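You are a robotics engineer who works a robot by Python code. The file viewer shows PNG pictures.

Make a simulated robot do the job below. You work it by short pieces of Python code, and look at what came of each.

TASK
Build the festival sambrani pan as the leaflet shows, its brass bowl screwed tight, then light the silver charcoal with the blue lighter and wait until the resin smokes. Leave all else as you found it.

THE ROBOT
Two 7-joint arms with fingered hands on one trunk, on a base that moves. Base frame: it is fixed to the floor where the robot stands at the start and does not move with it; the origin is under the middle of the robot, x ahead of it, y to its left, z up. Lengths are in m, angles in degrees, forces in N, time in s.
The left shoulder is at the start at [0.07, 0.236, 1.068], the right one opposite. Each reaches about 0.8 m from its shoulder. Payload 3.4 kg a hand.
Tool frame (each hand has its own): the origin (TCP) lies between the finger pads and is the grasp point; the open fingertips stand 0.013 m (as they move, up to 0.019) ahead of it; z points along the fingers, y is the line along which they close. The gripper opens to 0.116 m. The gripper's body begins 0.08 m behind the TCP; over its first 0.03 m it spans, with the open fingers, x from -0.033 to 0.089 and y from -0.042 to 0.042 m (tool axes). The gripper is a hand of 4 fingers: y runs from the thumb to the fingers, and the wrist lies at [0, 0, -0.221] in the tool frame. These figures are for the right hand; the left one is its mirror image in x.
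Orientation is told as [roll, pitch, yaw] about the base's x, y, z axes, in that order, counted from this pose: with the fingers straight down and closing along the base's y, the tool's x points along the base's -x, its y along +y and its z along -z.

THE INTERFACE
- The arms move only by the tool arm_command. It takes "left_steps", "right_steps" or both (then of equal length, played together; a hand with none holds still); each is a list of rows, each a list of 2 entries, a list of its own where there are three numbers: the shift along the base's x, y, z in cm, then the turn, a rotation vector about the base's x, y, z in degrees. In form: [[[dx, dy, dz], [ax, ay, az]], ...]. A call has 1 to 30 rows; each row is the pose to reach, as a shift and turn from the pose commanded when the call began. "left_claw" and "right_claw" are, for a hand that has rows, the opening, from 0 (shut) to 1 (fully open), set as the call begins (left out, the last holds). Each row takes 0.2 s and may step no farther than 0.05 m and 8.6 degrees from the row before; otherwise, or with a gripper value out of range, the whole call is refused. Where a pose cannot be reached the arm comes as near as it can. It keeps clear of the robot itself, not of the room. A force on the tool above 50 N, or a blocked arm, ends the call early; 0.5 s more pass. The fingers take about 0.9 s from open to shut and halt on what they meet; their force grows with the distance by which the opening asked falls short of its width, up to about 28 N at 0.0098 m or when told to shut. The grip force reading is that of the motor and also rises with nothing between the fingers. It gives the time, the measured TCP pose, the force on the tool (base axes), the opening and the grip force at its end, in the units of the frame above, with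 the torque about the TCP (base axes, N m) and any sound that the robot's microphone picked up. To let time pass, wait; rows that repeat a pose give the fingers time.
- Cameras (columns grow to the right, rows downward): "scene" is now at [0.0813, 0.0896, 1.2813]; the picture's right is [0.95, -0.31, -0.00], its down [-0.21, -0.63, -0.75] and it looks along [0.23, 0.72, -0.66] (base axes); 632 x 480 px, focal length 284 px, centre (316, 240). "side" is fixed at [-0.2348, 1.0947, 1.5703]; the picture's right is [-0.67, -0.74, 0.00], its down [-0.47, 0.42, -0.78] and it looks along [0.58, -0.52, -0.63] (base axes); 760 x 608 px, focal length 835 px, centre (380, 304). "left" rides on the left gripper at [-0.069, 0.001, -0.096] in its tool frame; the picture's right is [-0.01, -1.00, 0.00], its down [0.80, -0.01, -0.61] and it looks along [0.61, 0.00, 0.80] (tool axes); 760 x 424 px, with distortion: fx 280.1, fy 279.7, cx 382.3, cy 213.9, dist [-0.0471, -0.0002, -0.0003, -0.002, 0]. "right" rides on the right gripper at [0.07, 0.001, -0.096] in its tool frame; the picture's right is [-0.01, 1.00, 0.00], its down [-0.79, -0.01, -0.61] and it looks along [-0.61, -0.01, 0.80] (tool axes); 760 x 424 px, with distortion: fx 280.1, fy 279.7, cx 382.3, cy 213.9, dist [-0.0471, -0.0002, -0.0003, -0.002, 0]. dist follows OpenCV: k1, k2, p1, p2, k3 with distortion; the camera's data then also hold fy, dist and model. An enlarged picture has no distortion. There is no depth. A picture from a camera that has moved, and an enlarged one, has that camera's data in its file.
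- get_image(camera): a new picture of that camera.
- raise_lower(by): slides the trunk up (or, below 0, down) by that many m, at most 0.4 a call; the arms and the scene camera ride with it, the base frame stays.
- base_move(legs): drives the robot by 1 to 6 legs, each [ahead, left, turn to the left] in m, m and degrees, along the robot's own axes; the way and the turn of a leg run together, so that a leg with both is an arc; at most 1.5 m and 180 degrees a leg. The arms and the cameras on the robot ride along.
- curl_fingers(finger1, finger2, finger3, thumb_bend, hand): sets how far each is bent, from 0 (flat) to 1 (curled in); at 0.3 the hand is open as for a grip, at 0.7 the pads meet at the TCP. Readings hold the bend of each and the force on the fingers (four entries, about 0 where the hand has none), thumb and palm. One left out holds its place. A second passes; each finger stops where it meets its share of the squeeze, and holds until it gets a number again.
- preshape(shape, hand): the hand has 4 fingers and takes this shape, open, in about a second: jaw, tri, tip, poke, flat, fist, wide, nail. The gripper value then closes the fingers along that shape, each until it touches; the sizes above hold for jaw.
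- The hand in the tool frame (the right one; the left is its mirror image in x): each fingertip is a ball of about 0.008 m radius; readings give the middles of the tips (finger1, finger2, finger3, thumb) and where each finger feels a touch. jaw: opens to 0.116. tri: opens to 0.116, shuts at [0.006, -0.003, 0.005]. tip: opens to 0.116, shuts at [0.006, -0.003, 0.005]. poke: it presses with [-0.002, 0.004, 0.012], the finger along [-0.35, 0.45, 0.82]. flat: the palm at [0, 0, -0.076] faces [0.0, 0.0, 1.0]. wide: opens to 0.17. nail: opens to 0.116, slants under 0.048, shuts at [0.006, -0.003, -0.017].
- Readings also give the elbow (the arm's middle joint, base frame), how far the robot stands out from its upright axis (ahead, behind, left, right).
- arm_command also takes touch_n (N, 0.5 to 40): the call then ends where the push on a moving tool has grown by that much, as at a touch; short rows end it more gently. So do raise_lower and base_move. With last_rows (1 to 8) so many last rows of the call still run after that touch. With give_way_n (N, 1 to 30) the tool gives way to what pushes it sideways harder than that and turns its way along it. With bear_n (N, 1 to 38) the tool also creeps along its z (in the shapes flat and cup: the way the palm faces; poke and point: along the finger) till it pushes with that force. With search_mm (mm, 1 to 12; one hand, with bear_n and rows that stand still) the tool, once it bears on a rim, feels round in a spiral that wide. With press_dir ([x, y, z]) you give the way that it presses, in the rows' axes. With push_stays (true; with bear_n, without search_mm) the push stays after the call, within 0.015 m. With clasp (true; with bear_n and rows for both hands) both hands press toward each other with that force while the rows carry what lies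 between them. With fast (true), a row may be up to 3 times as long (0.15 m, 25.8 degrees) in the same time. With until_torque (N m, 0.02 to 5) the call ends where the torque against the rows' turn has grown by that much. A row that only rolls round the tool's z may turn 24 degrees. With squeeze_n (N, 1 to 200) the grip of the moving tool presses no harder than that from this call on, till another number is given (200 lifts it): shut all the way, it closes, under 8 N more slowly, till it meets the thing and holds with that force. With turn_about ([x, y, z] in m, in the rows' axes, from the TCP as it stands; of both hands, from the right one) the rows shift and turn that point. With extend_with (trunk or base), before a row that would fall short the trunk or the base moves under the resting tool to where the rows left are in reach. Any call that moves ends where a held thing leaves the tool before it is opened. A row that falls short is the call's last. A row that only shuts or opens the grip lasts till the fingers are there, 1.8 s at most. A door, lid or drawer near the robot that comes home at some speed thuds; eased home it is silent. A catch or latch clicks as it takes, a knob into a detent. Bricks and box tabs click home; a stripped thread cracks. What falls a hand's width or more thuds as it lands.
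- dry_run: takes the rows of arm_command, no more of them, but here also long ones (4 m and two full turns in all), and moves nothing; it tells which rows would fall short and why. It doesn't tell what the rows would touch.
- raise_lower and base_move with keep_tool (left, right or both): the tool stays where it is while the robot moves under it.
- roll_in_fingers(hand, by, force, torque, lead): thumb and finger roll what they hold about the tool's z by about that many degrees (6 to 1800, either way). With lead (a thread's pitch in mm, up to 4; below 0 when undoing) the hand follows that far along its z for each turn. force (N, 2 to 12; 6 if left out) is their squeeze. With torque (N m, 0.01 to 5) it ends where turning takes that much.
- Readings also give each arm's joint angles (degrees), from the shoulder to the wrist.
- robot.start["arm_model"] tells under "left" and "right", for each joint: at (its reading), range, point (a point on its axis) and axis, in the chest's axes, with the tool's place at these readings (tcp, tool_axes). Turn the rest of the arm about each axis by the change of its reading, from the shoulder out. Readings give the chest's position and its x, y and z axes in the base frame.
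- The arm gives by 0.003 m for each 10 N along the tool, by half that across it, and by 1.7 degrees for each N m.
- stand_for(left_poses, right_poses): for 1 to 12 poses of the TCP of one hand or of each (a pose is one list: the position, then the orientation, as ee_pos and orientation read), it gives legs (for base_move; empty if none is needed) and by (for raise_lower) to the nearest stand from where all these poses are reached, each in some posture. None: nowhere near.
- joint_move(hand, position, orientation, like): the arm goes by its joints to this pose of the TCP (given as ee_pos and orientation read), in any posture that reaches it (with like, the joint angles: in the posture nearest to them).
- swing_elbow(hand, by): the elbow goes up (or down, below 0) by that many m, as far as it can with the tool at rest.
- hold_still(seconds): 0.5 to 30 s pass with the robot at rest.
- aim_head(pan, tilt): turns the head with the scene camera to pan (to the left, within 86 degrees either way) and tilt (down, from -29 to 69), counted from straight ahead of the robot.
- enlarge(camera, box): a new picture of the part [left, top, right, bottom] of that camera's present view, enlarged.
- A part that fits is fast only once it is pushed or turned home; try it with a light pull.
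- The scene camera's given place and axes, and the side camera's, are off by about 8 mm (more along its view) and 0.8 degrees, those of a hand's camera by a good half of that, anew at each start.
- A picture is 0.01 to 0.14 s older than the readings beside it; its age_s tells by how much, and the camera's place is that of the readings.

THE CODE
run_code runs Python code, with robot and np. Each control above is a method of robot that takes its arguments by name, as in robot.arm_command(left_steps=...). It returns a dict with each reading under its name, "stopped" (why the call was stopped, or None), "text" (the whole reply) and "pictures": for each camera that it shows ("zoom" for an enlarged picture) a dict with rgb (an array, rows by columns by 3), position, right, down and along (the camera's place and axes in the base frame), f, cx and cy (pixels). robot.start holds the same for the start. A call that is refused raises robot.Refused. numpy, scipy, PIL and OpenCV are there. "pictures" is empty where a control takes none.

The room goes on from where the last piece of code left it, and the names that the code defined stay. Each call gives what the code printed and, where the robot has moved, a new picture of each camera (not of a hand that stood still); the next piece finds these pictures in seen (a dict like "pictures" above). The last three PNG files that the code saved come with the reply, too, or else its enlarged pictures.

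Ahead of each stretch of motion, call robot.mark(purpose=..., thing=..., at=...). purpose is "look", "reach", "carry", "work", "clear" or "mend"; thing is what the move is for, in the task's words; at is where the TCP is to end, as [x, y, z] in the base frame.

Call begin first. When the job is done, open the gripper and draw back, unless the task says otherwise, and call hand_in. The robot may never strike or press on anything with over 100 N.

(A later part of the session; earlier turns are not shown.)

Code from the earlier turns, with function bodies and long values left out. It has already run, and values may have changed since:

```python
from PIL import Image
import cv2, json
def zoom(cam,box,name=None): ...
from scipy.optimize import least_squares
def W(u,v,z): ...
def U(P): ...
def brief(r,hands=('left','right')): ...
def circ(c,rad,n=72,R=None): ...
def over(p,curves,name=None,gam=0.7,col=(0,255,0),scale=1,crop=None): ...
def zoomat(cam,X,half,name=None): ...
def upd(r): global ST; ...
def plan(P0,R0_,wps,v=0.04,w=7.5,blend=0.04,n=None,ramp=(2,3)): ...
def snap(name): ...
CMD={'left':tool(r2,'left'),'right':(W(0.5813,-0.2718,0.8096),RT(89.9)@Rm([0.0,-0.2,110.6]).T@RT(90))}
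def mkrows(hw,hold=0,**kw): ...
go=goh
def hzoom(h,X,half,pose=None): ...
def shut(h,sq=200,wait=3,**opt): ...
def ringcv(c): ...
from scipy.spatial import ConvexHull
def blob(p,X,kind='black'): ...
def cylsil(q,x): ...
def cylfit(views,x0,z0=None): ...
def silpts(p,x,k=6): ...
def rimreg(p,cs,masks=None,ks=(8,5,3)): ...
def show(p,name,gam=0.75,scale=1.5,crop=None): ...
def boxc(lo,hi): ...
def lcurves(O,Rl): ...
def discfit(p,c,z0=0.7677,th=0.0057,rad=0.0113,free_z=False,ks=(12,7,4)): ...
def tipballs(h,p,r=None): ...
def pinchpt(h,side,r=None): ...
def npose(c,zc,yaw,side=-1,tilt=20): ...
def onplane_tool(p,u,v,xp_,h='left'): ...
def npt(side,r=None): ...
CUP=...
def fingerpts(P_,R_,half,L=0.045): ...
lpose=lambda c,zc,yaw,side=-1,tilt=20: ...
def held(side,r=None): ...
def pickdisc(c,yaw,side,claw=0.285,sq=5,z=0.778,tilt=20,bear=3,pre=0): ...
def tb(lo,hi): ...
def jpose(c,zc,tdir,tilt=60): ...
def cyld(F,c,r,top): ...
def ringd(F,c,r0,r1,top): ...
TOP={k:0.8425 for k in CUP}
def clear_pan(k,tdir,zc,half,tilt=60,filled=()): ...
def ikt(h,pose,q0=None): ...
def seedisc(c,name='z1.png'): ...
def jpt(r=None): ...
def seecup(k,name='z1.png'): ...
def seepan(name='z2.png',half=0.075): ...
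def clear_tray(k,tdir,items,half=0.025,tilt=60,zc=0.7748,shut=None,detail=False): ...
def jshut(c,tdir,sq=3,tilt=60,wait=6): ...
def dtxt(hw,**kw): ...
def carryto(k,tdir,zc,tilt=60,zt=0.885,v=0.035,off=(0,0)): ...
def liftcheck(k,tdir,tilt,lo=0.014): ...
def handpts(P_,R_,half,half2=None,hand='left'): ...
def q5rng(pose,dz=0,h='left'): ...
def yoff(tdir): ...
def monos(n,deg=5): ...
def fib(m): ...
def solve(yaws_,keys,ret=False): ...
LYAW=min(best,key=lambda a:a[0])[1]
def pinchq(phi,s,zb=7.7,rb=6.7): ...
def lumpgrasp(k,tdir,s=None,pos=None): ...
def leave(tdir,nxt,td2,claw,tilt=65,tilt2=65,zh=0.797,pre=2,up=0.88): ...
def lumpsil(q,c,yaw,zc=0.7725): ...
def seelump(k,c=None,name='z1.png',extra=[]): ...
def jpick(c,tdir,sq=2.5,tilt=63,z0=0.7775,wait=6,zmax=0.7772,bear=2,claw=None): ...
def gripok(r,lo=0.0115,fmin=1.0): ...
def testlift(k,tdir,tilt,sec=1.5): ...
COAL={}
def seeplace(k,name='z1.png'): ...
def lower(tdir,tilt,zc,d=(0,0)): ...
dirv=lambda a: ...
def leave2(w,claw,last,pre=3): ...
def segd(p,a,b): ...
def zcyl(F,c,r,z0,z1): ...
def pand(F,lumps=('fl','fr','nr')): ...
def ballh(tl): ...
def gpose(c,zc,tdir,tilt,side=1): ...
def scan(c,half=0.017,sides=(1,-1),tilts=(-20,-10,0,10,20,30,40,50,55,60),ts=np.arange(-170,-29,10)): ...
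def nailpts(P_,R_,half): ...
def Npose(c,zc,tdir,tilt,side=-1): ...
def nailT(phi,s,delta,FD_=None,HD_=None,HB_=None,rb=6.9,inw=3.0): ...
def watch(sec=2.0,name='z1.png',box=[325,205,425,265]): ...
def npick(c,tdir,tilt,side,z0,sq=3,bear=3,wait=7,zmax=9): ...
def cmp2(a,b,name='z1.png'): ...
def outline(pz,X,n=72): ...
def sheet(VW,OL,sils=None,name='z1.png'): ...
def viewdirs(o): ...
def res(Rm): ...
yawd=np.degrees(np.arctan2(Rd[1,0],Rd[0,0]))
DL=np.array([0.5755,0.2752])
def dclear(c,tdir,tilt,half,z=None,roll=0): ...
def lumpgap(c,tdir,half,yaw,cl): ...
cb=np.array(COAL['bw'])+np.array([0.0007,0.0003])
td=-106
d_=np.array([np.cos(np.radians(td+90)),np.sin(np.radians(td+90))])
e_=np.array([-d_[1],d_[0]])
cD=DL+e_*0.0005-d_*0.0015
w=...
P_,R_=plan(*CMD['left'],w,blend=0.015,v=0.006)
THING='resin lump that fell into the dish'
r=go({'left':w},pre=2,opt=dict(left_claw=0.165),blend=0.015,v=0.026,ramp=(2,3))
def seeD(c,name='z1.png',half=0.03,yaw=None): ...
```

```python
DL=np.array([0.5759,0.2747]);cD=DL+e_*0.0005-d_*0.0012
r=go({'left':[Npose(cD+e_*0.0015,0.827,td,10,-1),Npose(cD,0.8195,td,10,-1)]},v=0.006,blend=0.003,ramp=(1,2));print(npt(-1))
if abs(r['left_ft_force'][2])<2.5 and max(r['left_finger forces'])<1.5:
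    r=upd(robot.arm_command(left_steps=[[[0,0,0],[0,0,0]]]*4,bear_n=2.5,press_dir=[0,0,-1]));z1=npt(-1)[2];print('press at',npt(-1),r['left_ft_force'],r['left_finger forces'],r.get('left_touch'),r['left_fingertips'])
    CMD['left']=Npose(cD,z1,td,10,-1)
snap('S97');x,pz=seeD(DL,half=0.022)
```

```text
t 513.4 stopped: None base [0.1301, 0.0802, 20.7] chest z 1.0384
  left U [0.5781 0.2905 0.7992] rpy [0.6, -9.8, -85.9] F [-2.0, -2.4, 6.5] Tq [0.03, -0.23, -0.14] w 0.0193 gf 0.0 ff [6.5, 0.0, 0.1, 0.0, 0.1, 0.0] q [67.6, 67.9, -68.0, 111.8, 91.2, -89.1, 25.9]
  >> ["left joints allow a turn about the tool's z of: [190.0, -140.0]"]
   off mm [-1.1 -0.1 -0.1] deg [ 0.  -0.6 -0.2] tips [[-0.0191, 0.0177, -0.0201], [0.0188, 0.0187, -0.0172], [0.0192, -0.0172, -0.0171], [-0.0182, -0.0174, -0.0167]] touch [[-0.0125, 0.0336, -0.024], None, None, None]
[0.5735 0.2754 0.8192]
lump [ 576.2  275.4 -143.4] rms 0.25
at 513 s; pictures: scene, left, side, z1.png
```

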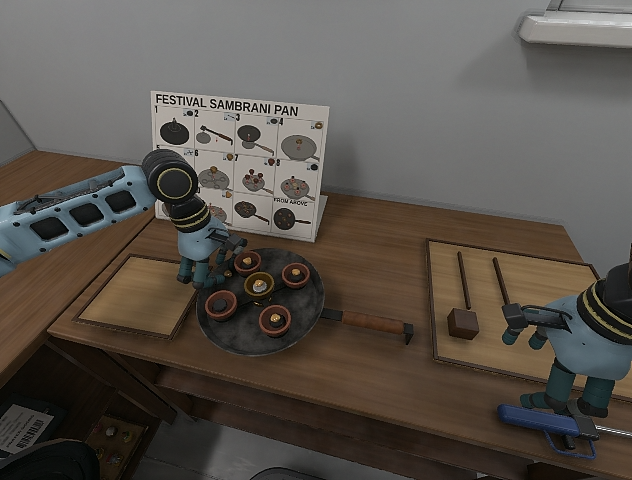

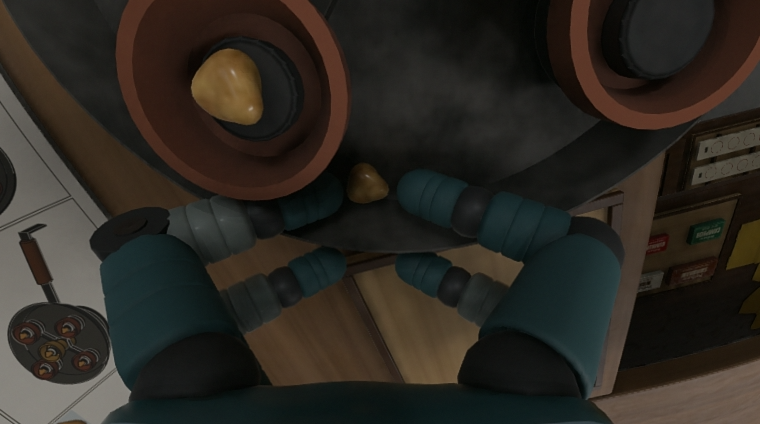

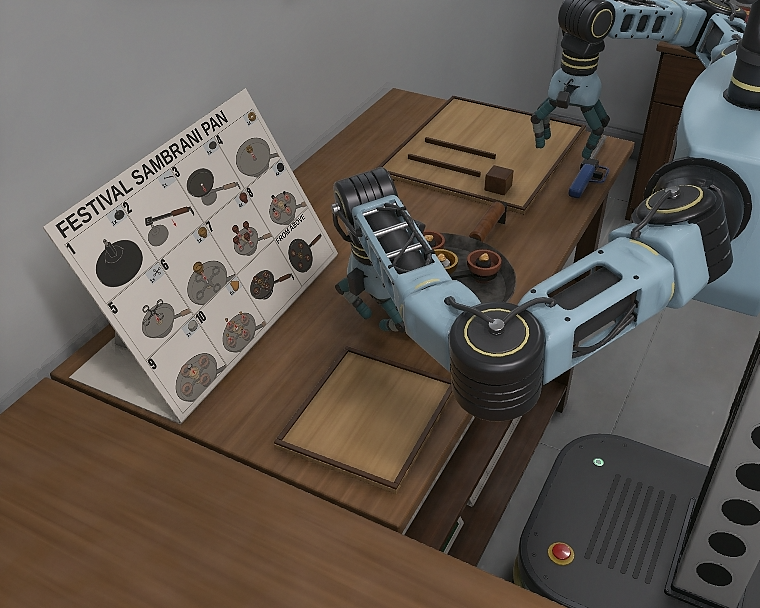

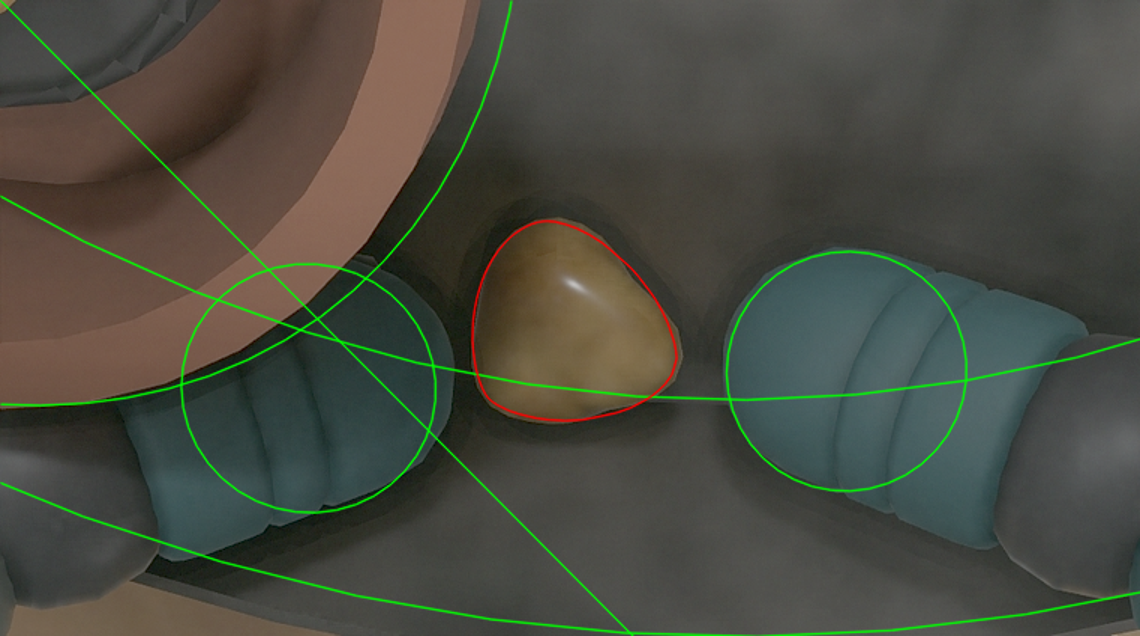

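```python
c1=cD-d_*0.007-e_*0.0005
robot.mark(purpose='mend',thing=THING,at=[float(a) for a in Npose((0.541,0.279),0.8185,td,10,-1)[0]])
a,end=mkrows({'left':[Npose(c1,0.8185,td,10,-1)]},n=4,ramp=(1.5,1.5),hold=2)
r=upd(robot.arm_command(**a,left_claw=0,squeeze_n=1.5));CMD['left']=end['left'];brief(r,['left']);print(npt(-1),r['left_fingertips'],r.get('left_touch'))
snap('S98');x,pz=seeD(c1,half=0.022)
```

```text
t 514.7 stopped: None base [0.1301, 0.0803, 20.7] chest z 1.0375
  left U [0.5717 0.2931 0.7974] rpy [0.3, -9.9, -85.7] F [0.8, -0.5, 4.6] Tq [-0.04, 0.0, 0.01] w 0.005 gf 0.9 ff [3.7, 0.2, 0.0, 0.0, 3.1, 0.0] q [67.1, 69.0, -68.0, 113.1, 91.4, -88.9, 26.3]
  >> ["left joints allow a turn about the tool's z of: [190.0, -140.0]"]
[0.5673 0.278  0.8174] [[-0.0182, 0.0135, -0.0185], [0.0189, 0.008, -0.0177], [0.0185, -0.0079, -0.0183], [-0.0185, -0.0104, -0.0181]] [[-0.0173, 0.0077, -0.0138], None, None, [-0.0179, -0.0063, -0.013]]
lump [570.6 276.  -53.3] rms 1.23
at 515 s; pictures: scene, left, side, z1.png
```

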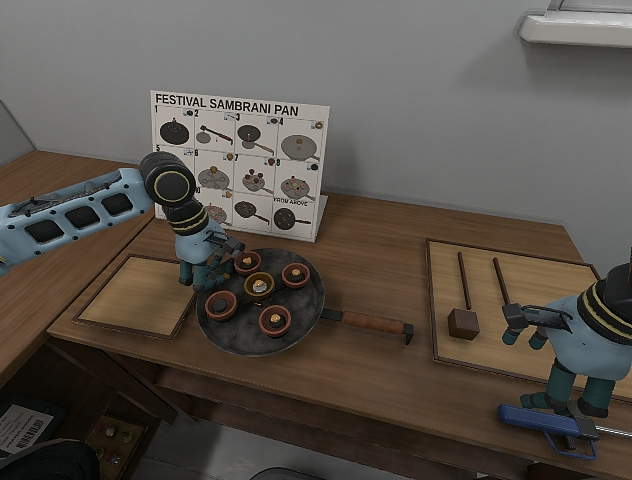

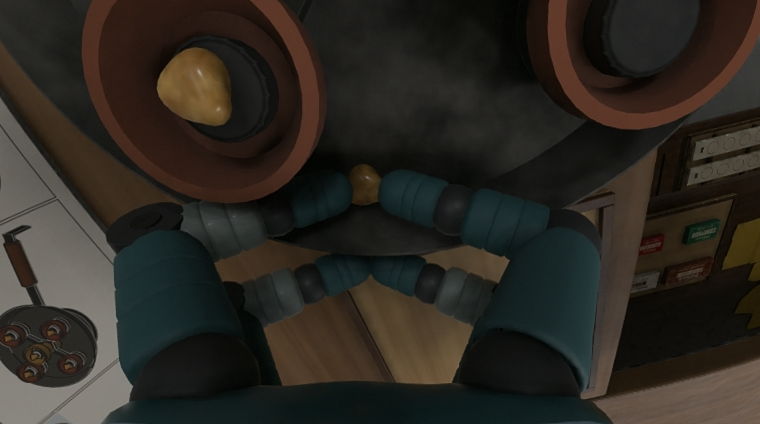

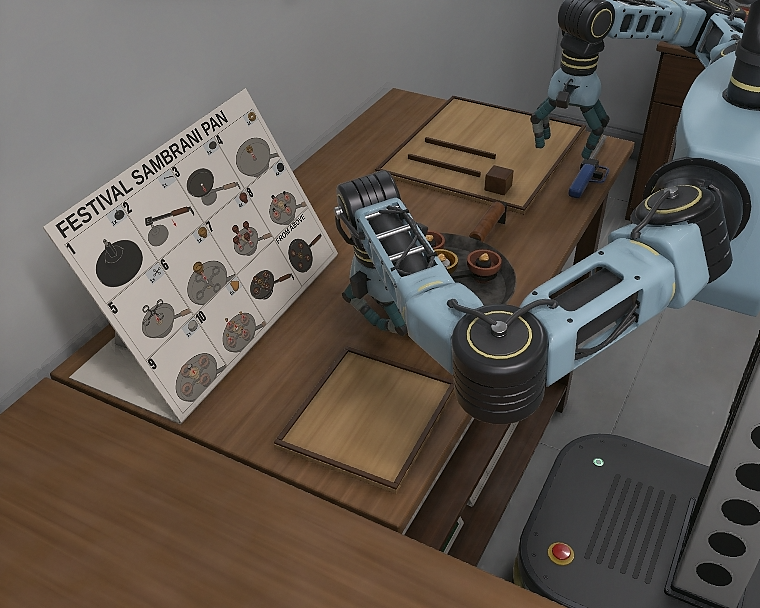

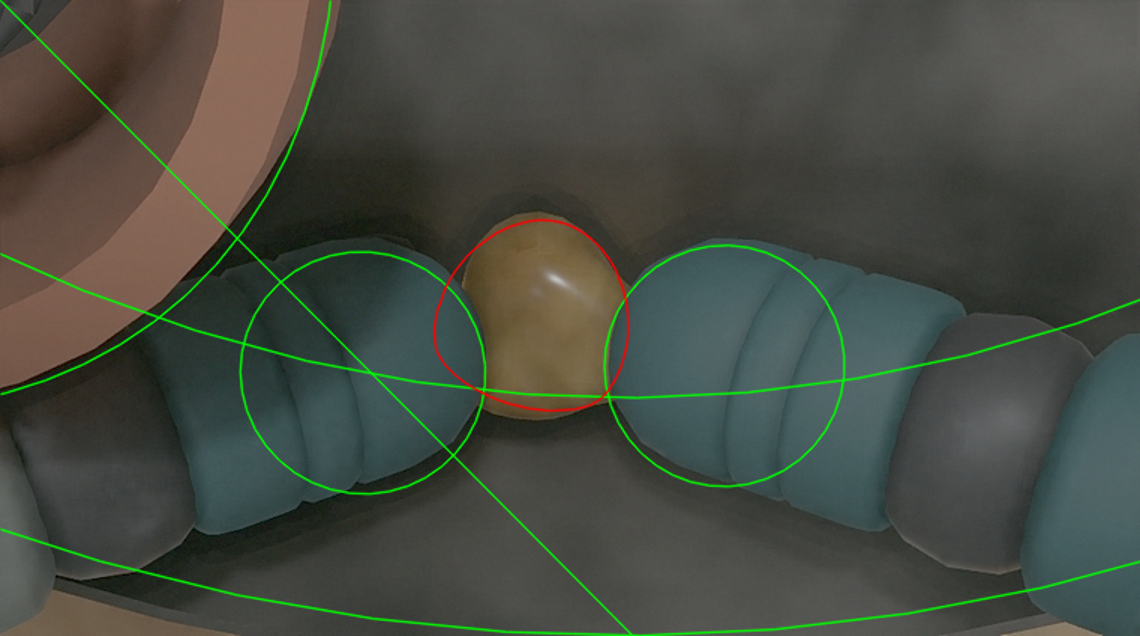

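```python
P_,R_=Npose((0.5740,0.2754),0.8192,-106.3,10,-1);cp=U(P_+R_@np.array([-0.0125,0.0336,-0.024]));print(cp,np.linalg.norm(cp[:2]-CUP['bw']),dclear((0.574,0.2754),-106.3,10,0.0175,0.8192))
def dcl2(c,tdir,tilt,half,z=None):
    zb=0.807+ballh(tilt) if z is None else z
    F=nailpts(*Npose(c,zb,tdir,tilt,-1),half);n=(len(F)-2)//2
    a=pand(F[:n]);b=pand(F[n:]);return np.round(np.array([a['wall'],b['wall'],min(a['fl'],a['nl'],a['bw'])])*1e3,1)
for r_ in (0.080,0.083,0.086):
    for dev in (0,6,12,18):
        al=90;c=CUP['bw']+r_*np.array([np.cos(np.radians(al)),np.sin(np.radians(al))])
        print(r_,dev,[dcl2(c,al-180+dev,0,hf) for hf in (0.012,0.016)],dcl2(c,al-180+dev,0,0.012,0.823),dcl2(c,al-180-dev,10,0.012))
```

```text
[0.6084 0.2732 0.8248] 0.10541675277362648 {'fl': np.float64(0.6), 'wall': np.float64(2.0)}
0.08 0 [array([ 8.7,  0.3, -6.3]), array([ 9.2,  1. , -5.4])] [14.2 -0.4 -5.5] [ 7.3  2.5 -2.4]
0.08 6 [array([  6.8,  -1.2, -11.7]), array([  7.8,  -0.8, -10.3])] [12.8 -1.4 -8.9] [ 6.2  0.7 -2.2]
0.08 12 [array([  6. ,  -3.1, -12. ]), array([  5.5,  -2.9, -12. ])] [10.9 -2.7 -8.9] [ 4.9 -1.3 -8.1]
0.08 18 [array([  4.1,  -5.4, -12. ]), array([  3.4,  -5.3, -12. ])] [ 9.  -4.3 -8.9] [  3.  -4. -12.]
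0.083 0 [array([ 7.6,  3.2, -3.8]), array([ 7.8,  3.9, -2.5])] [11.8  2.6 -2.5] [6.6 5.3 0.5]
0.083 6 [array([ 6.2,  1.7, -9. ]), array([ 6.2,  2.1, -7.7])] [10.9  1.6 -7.3] [5.3 3.5 0.7]
0.083 12 [array([  4.4,  -0.2, -12. ]), array([  3.8,  -0. , -12. ])] [ 9.1  0.2 -8.9] [ 3.2  1.3 -5.1]
0.083 18 [array([  2.4,  -2.5, -12. ]), array([  1.6,  -2.5, -12. ])] [ 7.3 -1.5 -8.9] [  1.4  -1.2 -11. ]
0.086 0 [array([ 5.9,  6.2, -1.1]), array([5.4, 6.8, 0.1])] [9.3 5.6 0.3] [6.  8.  3.4]
0.086 6 [array([ 4.9,  4.6, -6.2]), array([ 4.1,  5.1, -5.1])] [ 8.4  4.6 -4.6] [3.5 6.3 3.7]
0.086 12 [array([  2.6,   2.7, -11.9]), array([  1.8,   2.9, -10.9])] [ 7.1  3.2 -8.6] [ 1.5  4.1 -2.2]
0.086 18 [array([  0.6,   0.4, -12. ]), array([ -0.3,   0.3, -12. ])] [ 5.4  1.4 -8.9] [-0.2  1.6 -8. ]
at 515 s; pictures: none, as the robot has not moved
```

```python
def pand2(F):
    D=pand(F,lumps=('fl','fr','nr'));rr=np.linalg.norm(F[:,:2]-CUP['bw'],axis=1);rz=np.c_[rr,F[:,2]]
    wl=(np.minimum.reduce([segd(rz,(0.0925,0.807),(0.105,0.8245)),segd(rz,(0.105,0.8245),(0.1115,0.8235)),segd(rz,(0.1115,0.8235),(0.1,0.804))])-F[:,3]).min()
    return wl*1e3,min(D[k] for k in CUP)*1e3
print(pand2(nailpts(*Npose((0.574,0.2754),0.8192,-106.3,10,-1),0.0175)))
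out=[]
for shape,side,tilts in (('jaw',1,(0,45,50,55,60,65)),('jaw',-1,(0,10,20)),('nail',-1,(0,10,15)),('nail',1,(0,10))):
  for tilt in tilts:
    b=[]
    for r_ in np.arange(0.056,0.091,0.003):
      for al in (80,83,86,89,92):
        c=CUP['bw']+r_*np.array([np.cos(np.radians(al)),np.sin(np.radians(al))])
        for dev in (-20,-15,-10,-5,0,5,10,15,20):
            tdv=al-180+dev
            F=(handpts(*gpose(c,0.807+ballh(tilt),tdv,tilt,side),0.016) if shape=='jaw' else nailpts(*Npose(c,0.807+ballh(tilt),tdv,tilt,side),0.016))
            b.append((min(pand2(F)),r_,al,dev))
    b=np.array(b);print(shape,side,tilt,[(dv,np.round(b[b[:,3]==dv][np.argmax(b[b[:,3]==dv][:,0])][:3],3).tolist()) for dv in (0,10,20)])
```

```text
(np.float64(-1.319082222581004), np.float64(0.5706777887854106))
jaw 1 0 [(0, [-8.88, 0.065, 86.0]), (10, [-8.88, 0.065, 89.0]), (20, [-8.88, 0.059, 80.0])]
jaw 1 45 [(0, [-1.929, 0.062, 86.0]), (10, [-1.9, 0.077, 89.0]), (20, [-3.747, 0.077, 89.0])]
jaw 1 50 [(0, [-0.997, 0.062, 86.0]), (10, [-1.678, 0.071, 89.0]), (20, [-4.788, 0.074, 86.0])]
jaw 1 55 [(0, [-0.186, 0.062, 86.0]), (10, [-2.245, 0.068, 86.0]), (20, [-3.556, 0.068, 80.0])]
jaw 1 60 [(0, [-2.105, 0.056, 86.0]), (10, [-2.741, 0.062, 80.0]), (20, [-4.452, 0.065, 80.0])]
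jaw 1 65 [(0, [-5.71, 0.056, 86.0]), (10, [-5.928, 0.062, 80.0]), (20, [-5.9, 0.062, 83.0])]
jaw -1 0 [(0, [1.893, 0.083, 86.0]), (10, [0.074, 0.083, 80.0]), (20, [-2.466, 0.086, 80.0])]
jaw -1 10 [(0, [4.49, 0.083, 86.0]), (10, [1.48, 0.083, 83.0]), (20, [-2.159, 0.086, 83.0])]
jaw -1 20 [(0, [4.615, 0.083, 80.0]), (10, [2.43, 0.083, 86.0]), (20, [-0.316, 0.083, 80.0])]
nail -1 0 [(0, [1.646, 0.086, 86.0]), (10, [-2.809, 0.089, 80.0]), (20, [-11.258, 0.089, 80.0])]
nail -1 10 [(0, [3.8, 0.083, 86.0]), (10, [-1.656, 0.086, 80.0]), (20, [-6.88, 0.089, 80.0])]
nail -1 15 [(0, [3.156, 0.083, 86.0]), (10, [-0.55, 0.083, 80.0]), (20, [-6.98, 0.089, 83.0])]
nail 1 0 [(0, [-11.98, 0.056, 83.0]), (10, [-11.98, 0.056, 80.0]), (20, [-11.98, 0.056, 80.0])]
nail 1 10 [(0, [-8.829, 0.071, 86.0]), (10, [-8.829, 0.077, 80.0]), (20, [-8.829, 0.089, 80.0])]
at 515 s; pictures: none, as the robot has not moved
```

```python
pol=lambda r_,al:CUP['bw']+r_*np.array([np.cos(np.radians(al)),np.sin(np.radians(al))])
print('now',np.linalg.norm(c1-CUP['bw']),np.degrees(np.arctan2(*(c1-CUP['bw'])[::-1])),pand2(nailpts(*Npose(c1,0.8178,td,10,-1),0.012)))
for tilt in (10,20):
  for al in (80,84,88,92):
    print(tilt,al,[(tdv,[np.round(pand2(nailpts(*Npose(pol(r_,al),0.818,tdv,tilt,-1),0.0135)),0).tolist() for r_ in (0.082,0.085)]) for tdv in (-104,-110,-116)])
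for al in (80,83,86,89):
    print('final',al,[(tdv,[np.round(pand2(nailpts(*Npose(pol(r_,al),0.8173,tdv,10,-1),0.0135)),0).tolist() for r_ in (0.083,0.086)]) for tdv in (-95,-90,-85)])
```

```text
now 0.08844851626662006 71.4641150666033 (np.float64(0.43903739558253524), np.float64(0.6149500616957904))
10 80 [(-104, [[3.0, -4.0], [2.0, -1.0]]), (-110, [[1.0, -9.0], [-0.0, -6.0]]), (-116, [[-2.0, -12.0], [-2.0, -12.0]])]
10 84 [(-104, [[2.0, -6.0], [1.0, -3.0]]), (-110, [[-1.0, -12.0], [-1.0, -9.0]]), (-116, [[-4.0, -12.0], [-3.0, -12.0]])]
10 88 [(-104, [[-0.0, -7.0], [-1.0, -5.0]]), (-110, [[-3.0, -12.0], [-2.0, -11.0]]), (-116, [[-6.0, -12.0], [-4.0, -12.0]])]
10 92 [(-104, [[-2.0, -9.0], [-2.0, -6.0]]), (-110, [[-5.0, -12.0], [-3.0, -11.0]]), (-116, [[-8.0, -12.0], [-5.0, -12.0]])]
20 80 [(-104, [[2.0, -1.0], [0.0, 2.0]]), (-110, [[-0.0, -6.0], [-2.0, -3.0]]), (-116, [[-2.0, -10.0], [-3.0, -8.0]])]
20 84 [(-104, [[1.0, -2.0], [-1.0, 1.0]]), (-110, [[-1.0, -7.0], [-3.0, -5.0]]), (-116, [[-3.0, -12.0], [-4.0, -11.0]])]
20 88 [(-104, [[-1.0, -3.0], [-2.0, -0.0]]), (-110, [[-2.0, -9.0], [-4.0, -6.0]]), (-116, [[-4.0, -12.0], [-5.0, -12.0]])]
20 92 [(-104, [[-2.0, -4.0], [-3.0, -1.0]]), (-110, [[-3.0, -10.0], [-4.0, -7.0]]), (-116, [[-6.0, -12.0], [-6.0, -12.0]])]
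final 80 [(-95, [[2.0, 2.0], [1.0, 5.0]]), (-90, [[1.0, -3.0], [-1.0, 0.0]]), (-85, [[-1.0, -8.0], [-3.0, -5.0]])]
final 83 [(-95, [[4.0, 3.0], [2.0, 6.0]]), (-90, [[2.0, -2.0], [-0.0, 1.0]]), (-85, [[-0.0, -7.0], [-2.0, -4.0]])]
final 86 [(-95, [[4.0, 3.0], [2.0, 6.0]]), (-90, [[3.0, -1.0], [1.0, 2.0]]), (-85, [[1.0, -6.0], [-1.0, -3.0]])]
final 89 [(-95, [[3.0, 2.0], [1.0, 5.0]]), (-90, [[4.0, 1.0], [2.0, 3.0]]), (-85, [[2.0, -4.0], [0.0, -1.0]])]
at 515 s; pictures: none, as the robot has not moved
```

```python
c2=pol(0.0855,85)
r=go({'left':[Npose(pol(0.086,78),0.8188,-103.5,10,-1),Npose(c2,0.8188,-99,10,-1)]},v=0.006,blend=0.004,ramp=(1.5,1.5));print(npt(-1))
r=upd(robot.arm_command(left_steps=[[[0,0,0],[0,0,0]]]*1,left_claw=0.165));brief(r,['left']);print(npt(-1),r['left_fingertips'],r.get('left_touch'))
snap('S99');x,pz=seeD(c2,half=0.022,yaw=-137)
```

```text
t 516.2 stopped: None base [0.1301, 0.0803, 20.7] chest z 1.0375
  left U [0.5493 0.2951 0.7982] rpy [0.3, -9.9, -78.8] F [0.4, 0.2, 1.7] Tq [0.0, 0.01, 0.04] w 0.0047 gf 1.5 ff [2.6, 0.1, 0.0, 0.0, 2.8, 0.1] q [65.6, 74.4, -67.4, 119.7, 91.8, -86.2, 34.4]
  >> ["left joints allow a turn about the tool's z of: [200.0, -130.0]"]
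   off mm [-0.5  1.3 -0.4] deg [ 0.1 -0.3 -0.2] tips [[-0.0182, 0.0135, -0.0185], [0.0189, 0.008, -0.0177], [0.0185, -0.0079, -0.0183], [-0.0185, -0.0104, -0.0181]] touch [[-0.0179, 0.0077, -0.0159], None, None, [-0.0183, -0.0048, -0.0138]]
[0.5467 0.2795 0.8182]
t 517.6 stopped: None base [0.1301, 0.0803, 20.7] chest z 1.0376
  left U [0.5488 0.2952 0.7983] rpy [0.3, -9.9, -78.8] F [-0.4, 0.0, 2.1] Tq [-0.03, 0.05, 0.01] w 0.0223 gf 1.4 ff [0.0, 0.0, 0.0, 0.0, 2.5, 0.0] q [65.6, 74.4, -67.4, 119.6, 91.9, -86.3, 34.4]
  >> ["left joints allow a turn about the tool's z of: [200.0, -130.0]"]
[0.5462 0.2796 0.8183] [[-0.0194, 0.022, -0.0177], [0.0191, 0.0176, -0.0177], [0.0195, -0.0152, -0.0179], [-0.0187, -0.019, -0.0176]] [None, None, None, [-0.0138, -0.0174, -0.0082]]
lump [ 548.9  278.6 -134.3] rms 0.28
at 518 s; pictures: scene, left, side, z1.png
```

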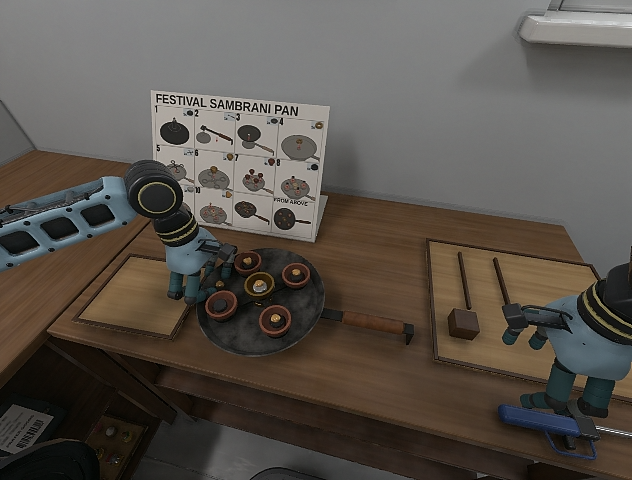

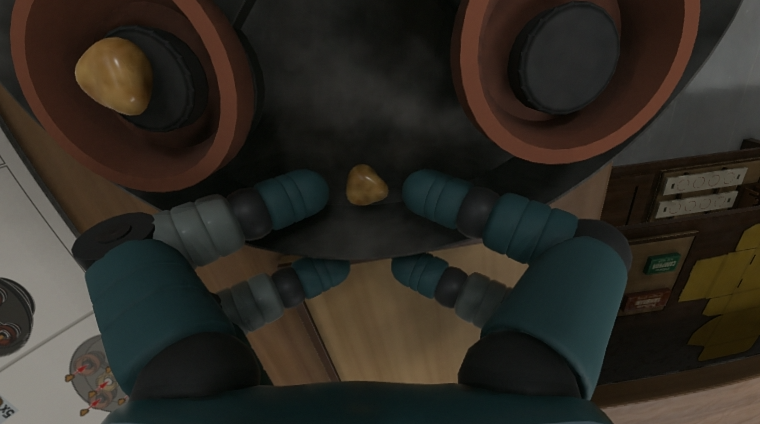

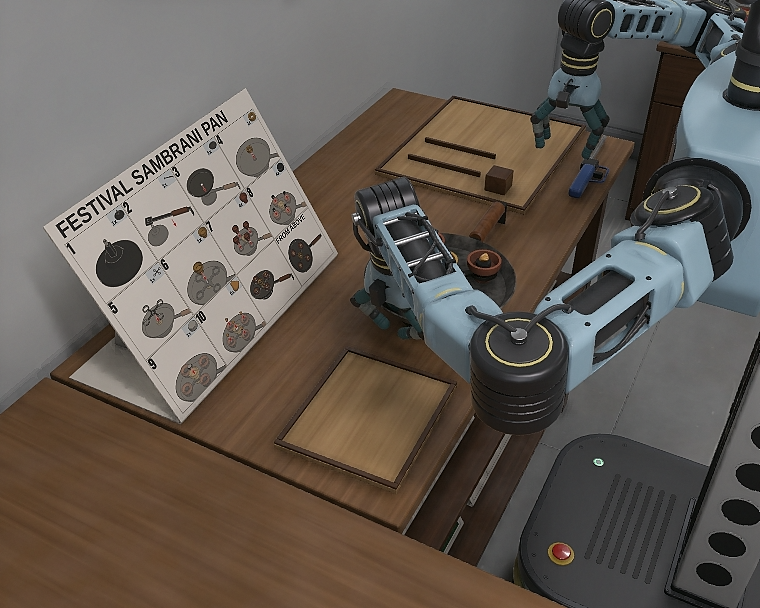

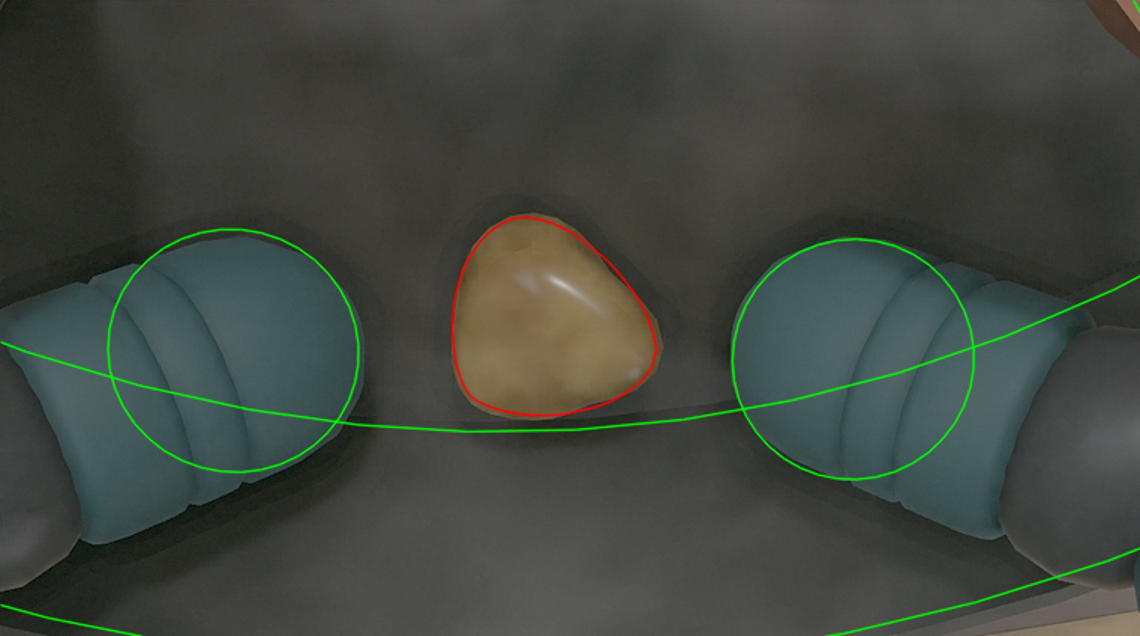

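```python
DL=x[:2]*1e-3;LYAW['D']=x[2]
td=-96;d_=np.array([np.cos(np.radians(td+90)),np.sin(np.radians(td+90))]);e_=np.array([-d_[1],d_[0]])
c3=DL-e_*0.0012-d_*0.002
for c_ in (c3,c3-d_*0.0065-e_*0.0025): print(pand2(nailpts(*Npose(c_,0.8192,td,10,-1),0.0165)))
r=go({'left':[Npose(c3,0.8192,td,10,-1)]},n=2,opt=dict(left_claw=0.145));print(npt(-1))
t=r['left_fingertips'];gap=t[0][1]-0.002-0.012;print('gap',gap)
c4=c3-d_*gap;c5=c4-d_*0.0033-e_*0.0023
r=go({'left':[Npose(c4,0.8192,td,10,-1),Npose(c5,0.8192,td,10,-1)]},v=0.003,blend=0.001,ramp=(1,1));print(npt(-1))
snap('S100');x,pz=seeD(DL-d_*0.003,half=0.022,yaw=-155)
```

```text
(np.float64(3.674870890916379), np.float64(5.007588512043435))
(np.float64(2.943960505887983), np.float64(1.2731056610865328))
t 518.4 stopped: None base [0.1301, 0.0803, 20.7] chest z 1.0375
  left U [0.5489 0.2952 0.7975] rpy [0.3, -10.2, -75.8] F [0.0, 0.4, 1.8] Tq [-0.01, 0.0, -0.01] w 0.0203 gf 2.2 ff [0.7, 0.1, 0.0, 0.0, 0.8, 0.0] q [65.3, 74.9, -67.3, 120.3, 91.7, -85.7, 37.6]
  >> ["left joints allow a turn about the tool's z of: [210.0, -130.0]"]
   off mm [ 0.5  2.  -1.5] deg [-0.2 -0.3 -0.2] tips [[-0.0181, 0.0204, -0.0177], [0.0191, 0.0159, -0.0182], [0.019, -0.0149, -0.0182], [-0.0184, -0.0181, -0.0171]] touch [[-0.0144, 0.0192, -0.0091], None, None, [-0.0136, -0.016, -0.0093]]
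[0.5471 0.2796 0.8176]
gap 0.0063999999999999994
t 519.8 stopped: None base [0.1301, 0.0803, 20.7] chest z 1.0375
  left U [0.539  0.2939 0.7972] rpy [0.2, -10.2, -75.7] F [1.4, -0.6, 2.0] Tq [-0.01, 0.0, 0.0] w 0.0201 gf 1.0 ff [0.6, 0.0, 0.1, 0.0, 1.0, 0.0] q [64.8, 76.5, -67.2, 122.6, 91.9, -85.1, 38.5]
  >> ["left joints allow a turn about the tool's z of: [210.0, -130.0]"]
   off mm [ 0.4  2.  -1.8] deg [-0.2 -0.2 -0.1] tips [[-0.0188, 0.0199, -0.0189], [0.0191, 0.0159, -0.0182], [0.019, -0.0149, -0.0182], [-0.0184, -0.0181, -0.0171]] touch [[-0.014, 0.0184, -0.0087], None, None, [-0.0135, -0.0162, -0.0086]]
[0.5372 0.2783 0.8173]
lump [ 543.6  278.9 -134.9] rms 0.32
at 520 s; pictures: scene, left, side, z1.png
```

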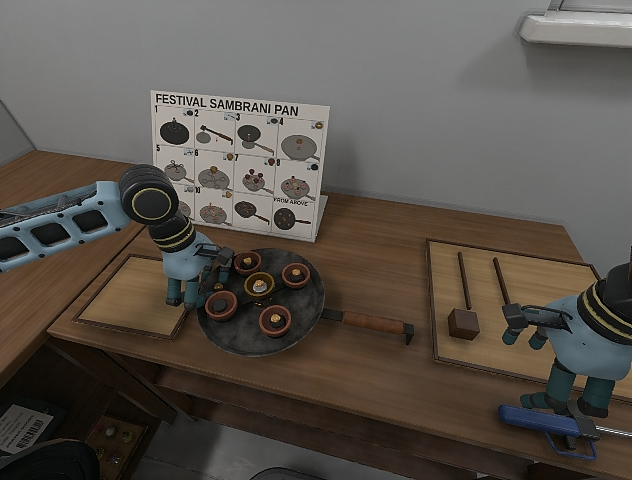

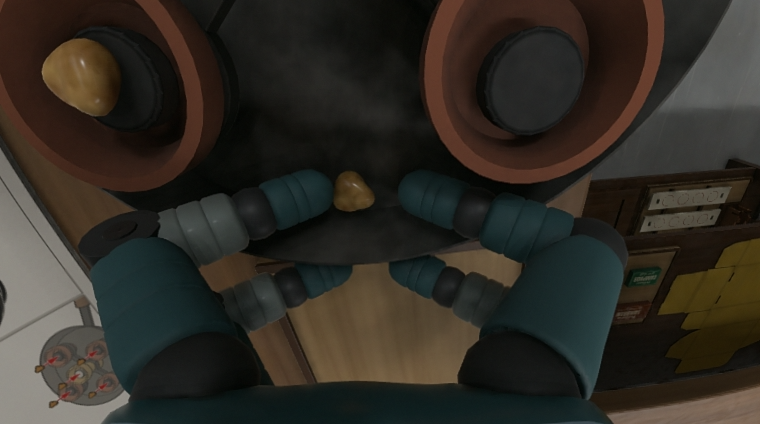

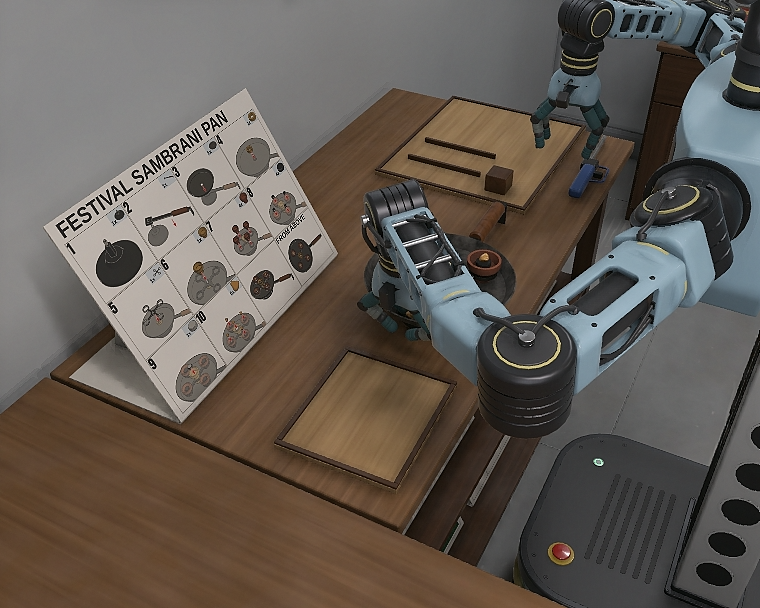

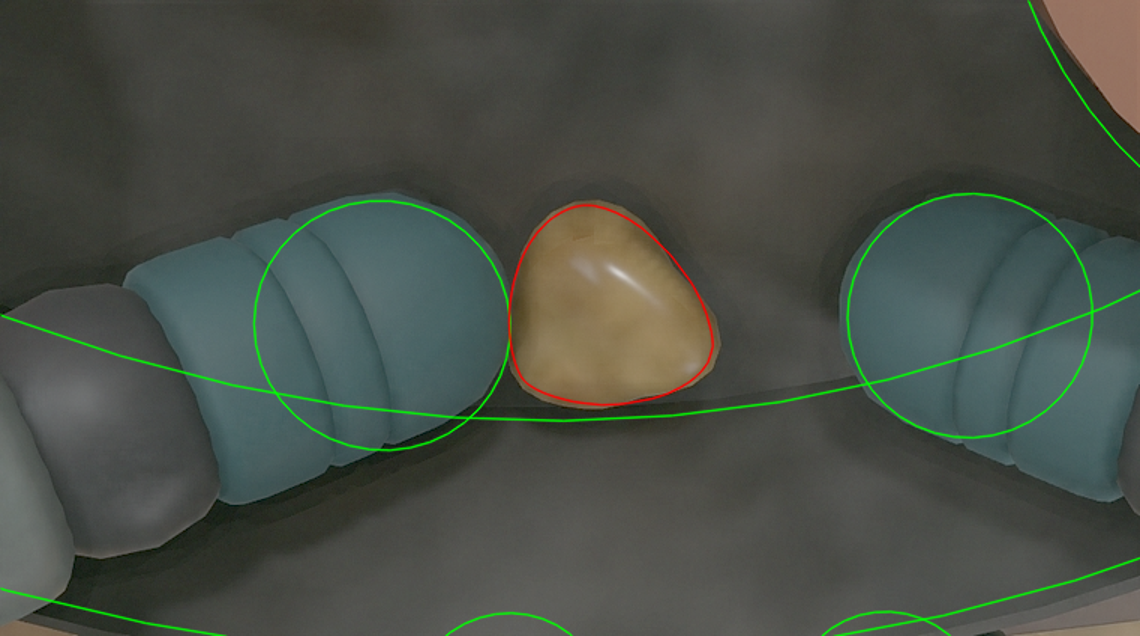

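```python
DL=x[:2]*1e-3;LYAW['D']=x[2]
ca=DL-np.array([0,0.0005]);cb_=pol(0.083,86)
print(pand2(nailpts(*Npose(ca,0.8192,-87,10,-1),0.0185)),pand2(nailpts(*Npose(ca,0.8185,-87,10,-1),0.0125)),pand2(nailpts(*Npose(cb_,0.8185,-101,10,-1),0.0125)),pand2(nailpts(*Npose(cb_,0.8185,-101,10,-1),0.017)))
r=go({'left':[Npose(ca,0.8195,-87,10,-1)]},v=0.005,w=5,ramp=(1,1));print(npt(-1))
r=shut('left',1.5,wait=3);print(npt(-1))
t=r['left_fingertips']
if (t[0][1]-t[3][1])/2>0.0105:
    r=go({'left':[Npose(cb_,0.8192,-101,10,-1)]},v=0.004,w=4,ramp=(1,1));print(npt(-1))
snap('S101');Image.fromarray((255*(hzoom('left',W(*cb_,0.813),0.022)['rgb']/255.)**0.55).astype(np.uint8)).save('z1.png')
```

```text
(np.float64(1.2277352328319522), np.float64(0.616547373703355)) (np.float64(1.7898685340485745), np.float64(-0.9700943280898204)) (np.float64(2.5792908406752253), np.float64(-2.974510466933613)) (np.float64(1.9640154431501566), np.float64(-1.8255478069762414))
t 521.0 stopped: None base [0.1301, 0.0802, 20.7] chest z 1.0375
  left U [0.5413 0.2942 0.7973] rpy [0.0, -10.1, -66.9] F [-1.1, 0.1, 1.4] Tq [-0.01, 0.02, 0.01] w 0.02 gf 1.2 ff [0.4, 0.1, 0.1, 0.0, 1.1, 0.0] q [64.4, 77.0, -66.8, 122.8, 91.1, -84.0, 46.9]
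  >> ["left joints allow a turn about the tool's z of: [220.0, -120.0]"]
   off mm [-1.4  0.1 -2. ] deg [-0.1 -0.  -0.3] tips [[-0.0188, 0.0199, -0.0189], [0.0191, 0.0159, -0.0182], [0.019, -0.0149, -0.0182], [-0.0184, -0.0181, -0.0171]] touch [[-0.0131, 0.0185, -0.0091], None, None, [-0.0138, -0.0163, -0.0092]]
[0.542  0.2785 0.8174]
t 521.9 stopped: None base [0.1301, 0.0803, 20.7] chest z 1.0375
  left U [0.5416 0.2942 0.7972] rpy [0.0, -10.1, -67.0] F [0.4, 0.0, 1.7] Tq [-0.03, -0.03, 0.02] w 0.0188 gf 1.5 ff [0.6, 0.1, 0.0, 0.0, 0.4, 0.0] q [64.4, 76.9, -66.9, 122.8, 91.1, -84.0, 46.9]
  >> ["left joints allow a turn about the tool's z of: [220.0, -120.0]"]
   tips [[-0.0188, 0.0199, -0.0189], [0.0189, 0.014, -0.0179], [0.0189, -0.0141, -0.0178], [-0.0183, -0.0166, -0.0182]] touch [[-0.014, 0.0169, -0.0092], None, None, [-0.0136, -0.0156, -0.0091]]
[0.5423 0.2785 0.8173]
t 523.1 stopped: stopped in row 4 (left hand): the held thing left the tool; the commanded pose is now the measured one base [0.1301, 0.0803, 20.7] chest z 1.0375
  left U [0.5461 0.2953 0.7981] rpy [0.2, -10.1, -72.9] F [-0.4, 0.5, -0.5] Tq [-0.02, -0.04, 0.05] w 0.0178 gf 1.4 ff [0.1, 0.0, 0.0, 0.0, 0.0, 0.1] q [64.3, 75.7, -66.3, 121.5, 91.5, -85.2, 40.8]
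  >> ["left joints allow a turn about the tool's z of: [210.0, -130.0]", 'stopped in row 4 (left hand): the held thing left the tool; the commanded pose is now the measured one']
   off mm [-2.6  4.  -0.9] deg [-0.1 -0.2  7.7] tips [[-0.0191, 0.0185, -0.0183], [0.0189, 0.014, -0.0179], [0.0189, -0.0141, -0.0178], [-0.0183, -0.0166, -0.0182]] touch None
[0.5451 0.2796 0.8182]
at 524 s; pictures: scene, left, side, z1.png
```

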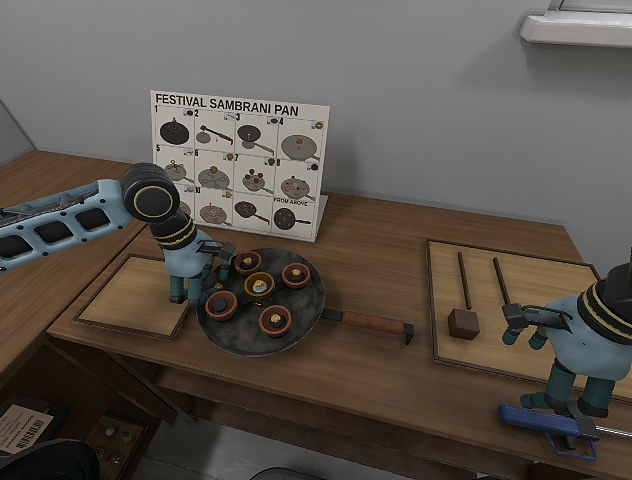

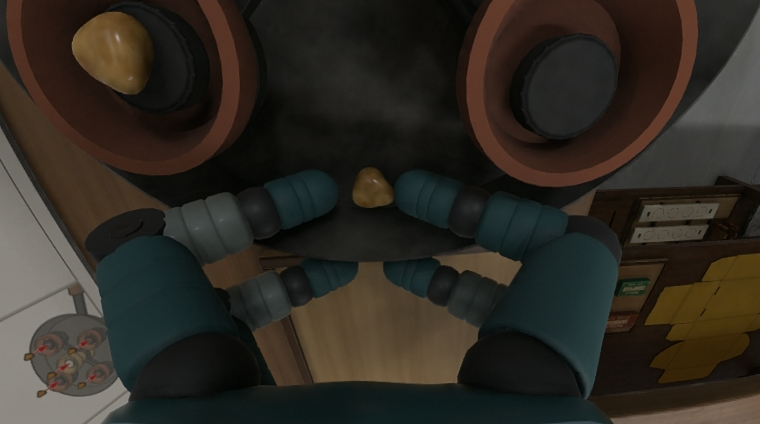

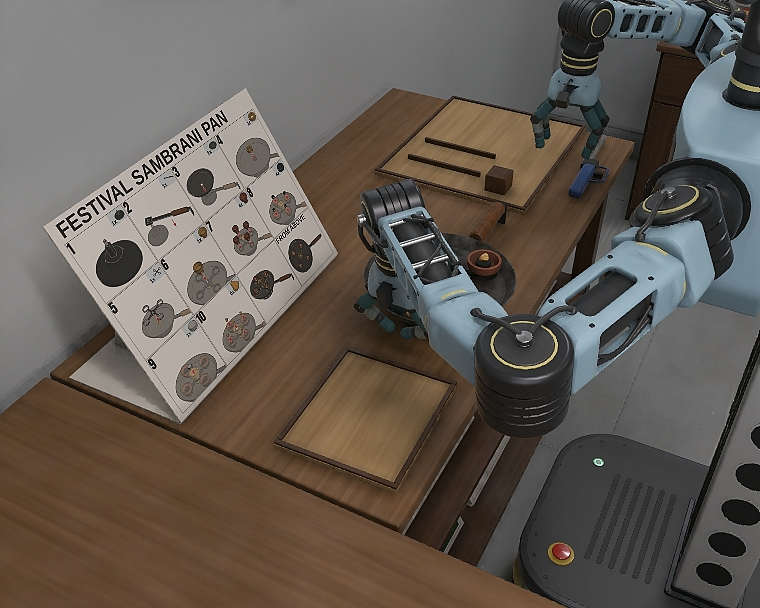

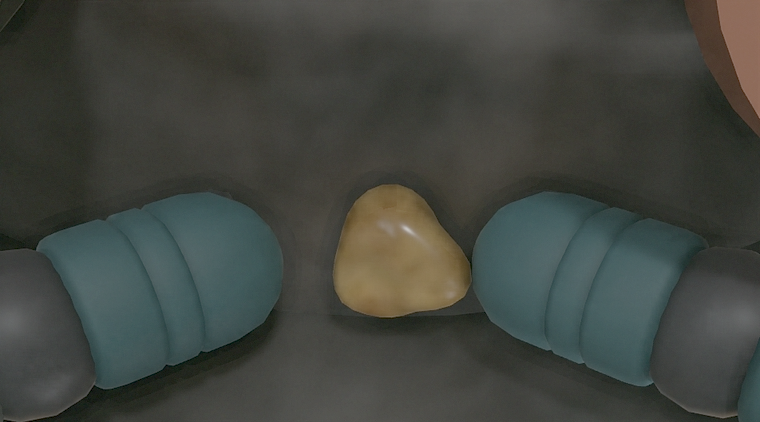

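```python
print(npt(-1),U(CMD['left'][0]+CMD['left'][1]@np.array([-0.019,0,-0.0172])))
x,pz=seeD((0.5445,0.280),half=0.022,yaw=-145)
DS=zoomat('scene',W(0.544,0.279,0.812),0.05);over(DS,[W(0.544,0.279,0.812)[None]],'z2.png',gam=0.55)
for tdv in (-95,-92,-89,-86):
    print(tdv,round(tdv+90-x[2]),[round(pinchq(tdv+90-x[2],s_,10.1)[0],1) for s_ in (-2,-1,0,1,2,3)])
```

```text
[0.5451 0.2796 0.8182] [0.5451 0.2797 0.8184]
lump [ 544.4  281.2 -136. ] rms 0.25
-95 131 [np.float64(36.1), np.float64(34.5), np.float64(33.3), np.float64(32.6), np.float64(32.1), np.float64(31.7)]
-92 134 [np.float64(35.2), np.float64(33.5), np.float64(32.3), np.float64(31.6), np.float64(31.3), np.float64(31.5)]
-89 137 [np.float64(34.5), np.float64(32.6), np.float64(31.3), np.float64(30.6), np.float64(30.6), np.float64(31.3)]
-86 140 [np.float64(33.8), np.float64(31.8), np.float64(30.4), np.float64(29.8), np.float64(30.0), np.float64(31.3)]
at 524 s; pictures: z1.png, z2.png
```

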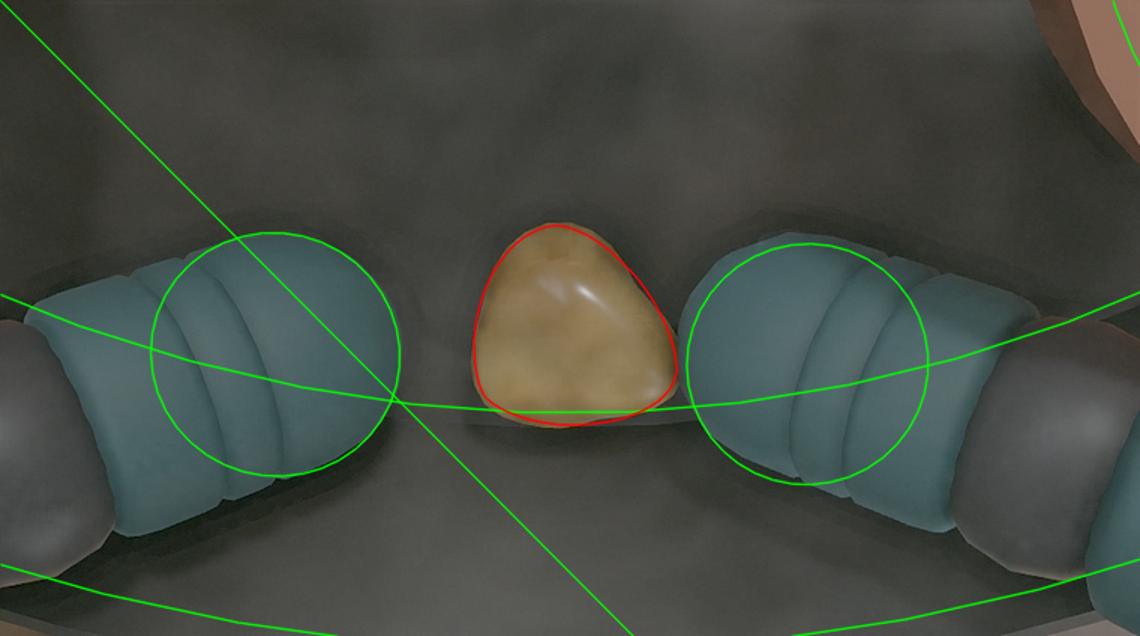

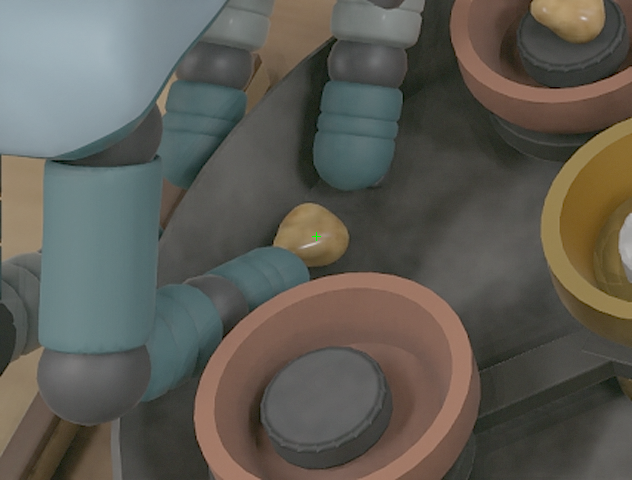

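```python
DL=x[:2]*1e-3;LYAW['D']=x[2]
ca=DL-np.array([0.0003,0.0005])
r=go({'left':[Npose(ca,0.8190,-86,10,-1)]},v=0.005,w=4,ramp=(1,1));print(npt(-1))
r=shut('left',3,wait=5);print(npt(-1))
t=r['left_fingertips'];hf=(t[0][1]-t[3][1])/2;print(hf)
snap('S102');BD=[316,158,416,218];a0=zoom('left',BD)['rgb'];Image.fromarray((255*(a0/255.)**0.55).astype(np.uint8)).save('z1.png')
```

```text
t 524.7 stopped: None base [0.1301, 0.0803, 20.7] chest z 1.0375
  left U [0.5417 0.2952 0.799 ] rpy [0.1, -10.1, -65.5] F [-0.5, -0.7, 0.0] Tq [0.01, 0.0, 0.0] w 0.0056 gf 1.0 ff [1.0, 0.1, 0.1, 0.1, 1.1, 0.0] q [63.8, 77.2, -66.0, 123.3, 91.0, -83.9, 48.4]
  >> ["left joints allow a turn about the tool's z of: [220.0, -120.0]"]
   off mm [-1.3 -1.3  0.2] deg [-0.1 -0.1  0.1] tips [[-0.019, 0.0137, -0.0174], [0.0192, 0.007, -0.0179], [0.0191, -0.0071, -0.018], [-0.0193, -0.011, -0.0175]] touch [[-0.0177, 0.0068, -0.0155], None, None, [-0.0193, -0.005, -0.0158]]
[0.5427 0.2795 0.8191]
t 525.7 stopped: None base [0.1301, 0.0803, 20.7] chest z 1.0375
  left U [0.5416 0.2952 0.7991] rpy [0.0, -10.1, -65.5] F [0.1, 0.0, 0.1] Tq [-0.01, 0.01, 0.02] w 0.0053 gf 3.2 ff [1.9, 0.0, 0.0, 0.1, 1.9, 0.1] q [63.8, 77.2, -66.0, 123.3, 91.0, -84.0, 48.4]
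  >> ["left joints allow a turn about the tool's z of: [220.0, -120.0]"]
   tips [[-0.019, 0.0137, -0.0174], [0.0187, 0.0071, -0.0184], [0.0187, -0.0069, -0.0184], [-0.0193, -0.011, -0.0175]] touch [[-0.0183, 0.0068, -0.0164], None, None, [-0.0188, -0.0048, -0.0168]]
[0.5427 0.2795 0.8192]
0.01235
at 526 s; pictures: scene, left, side, z1.png
```

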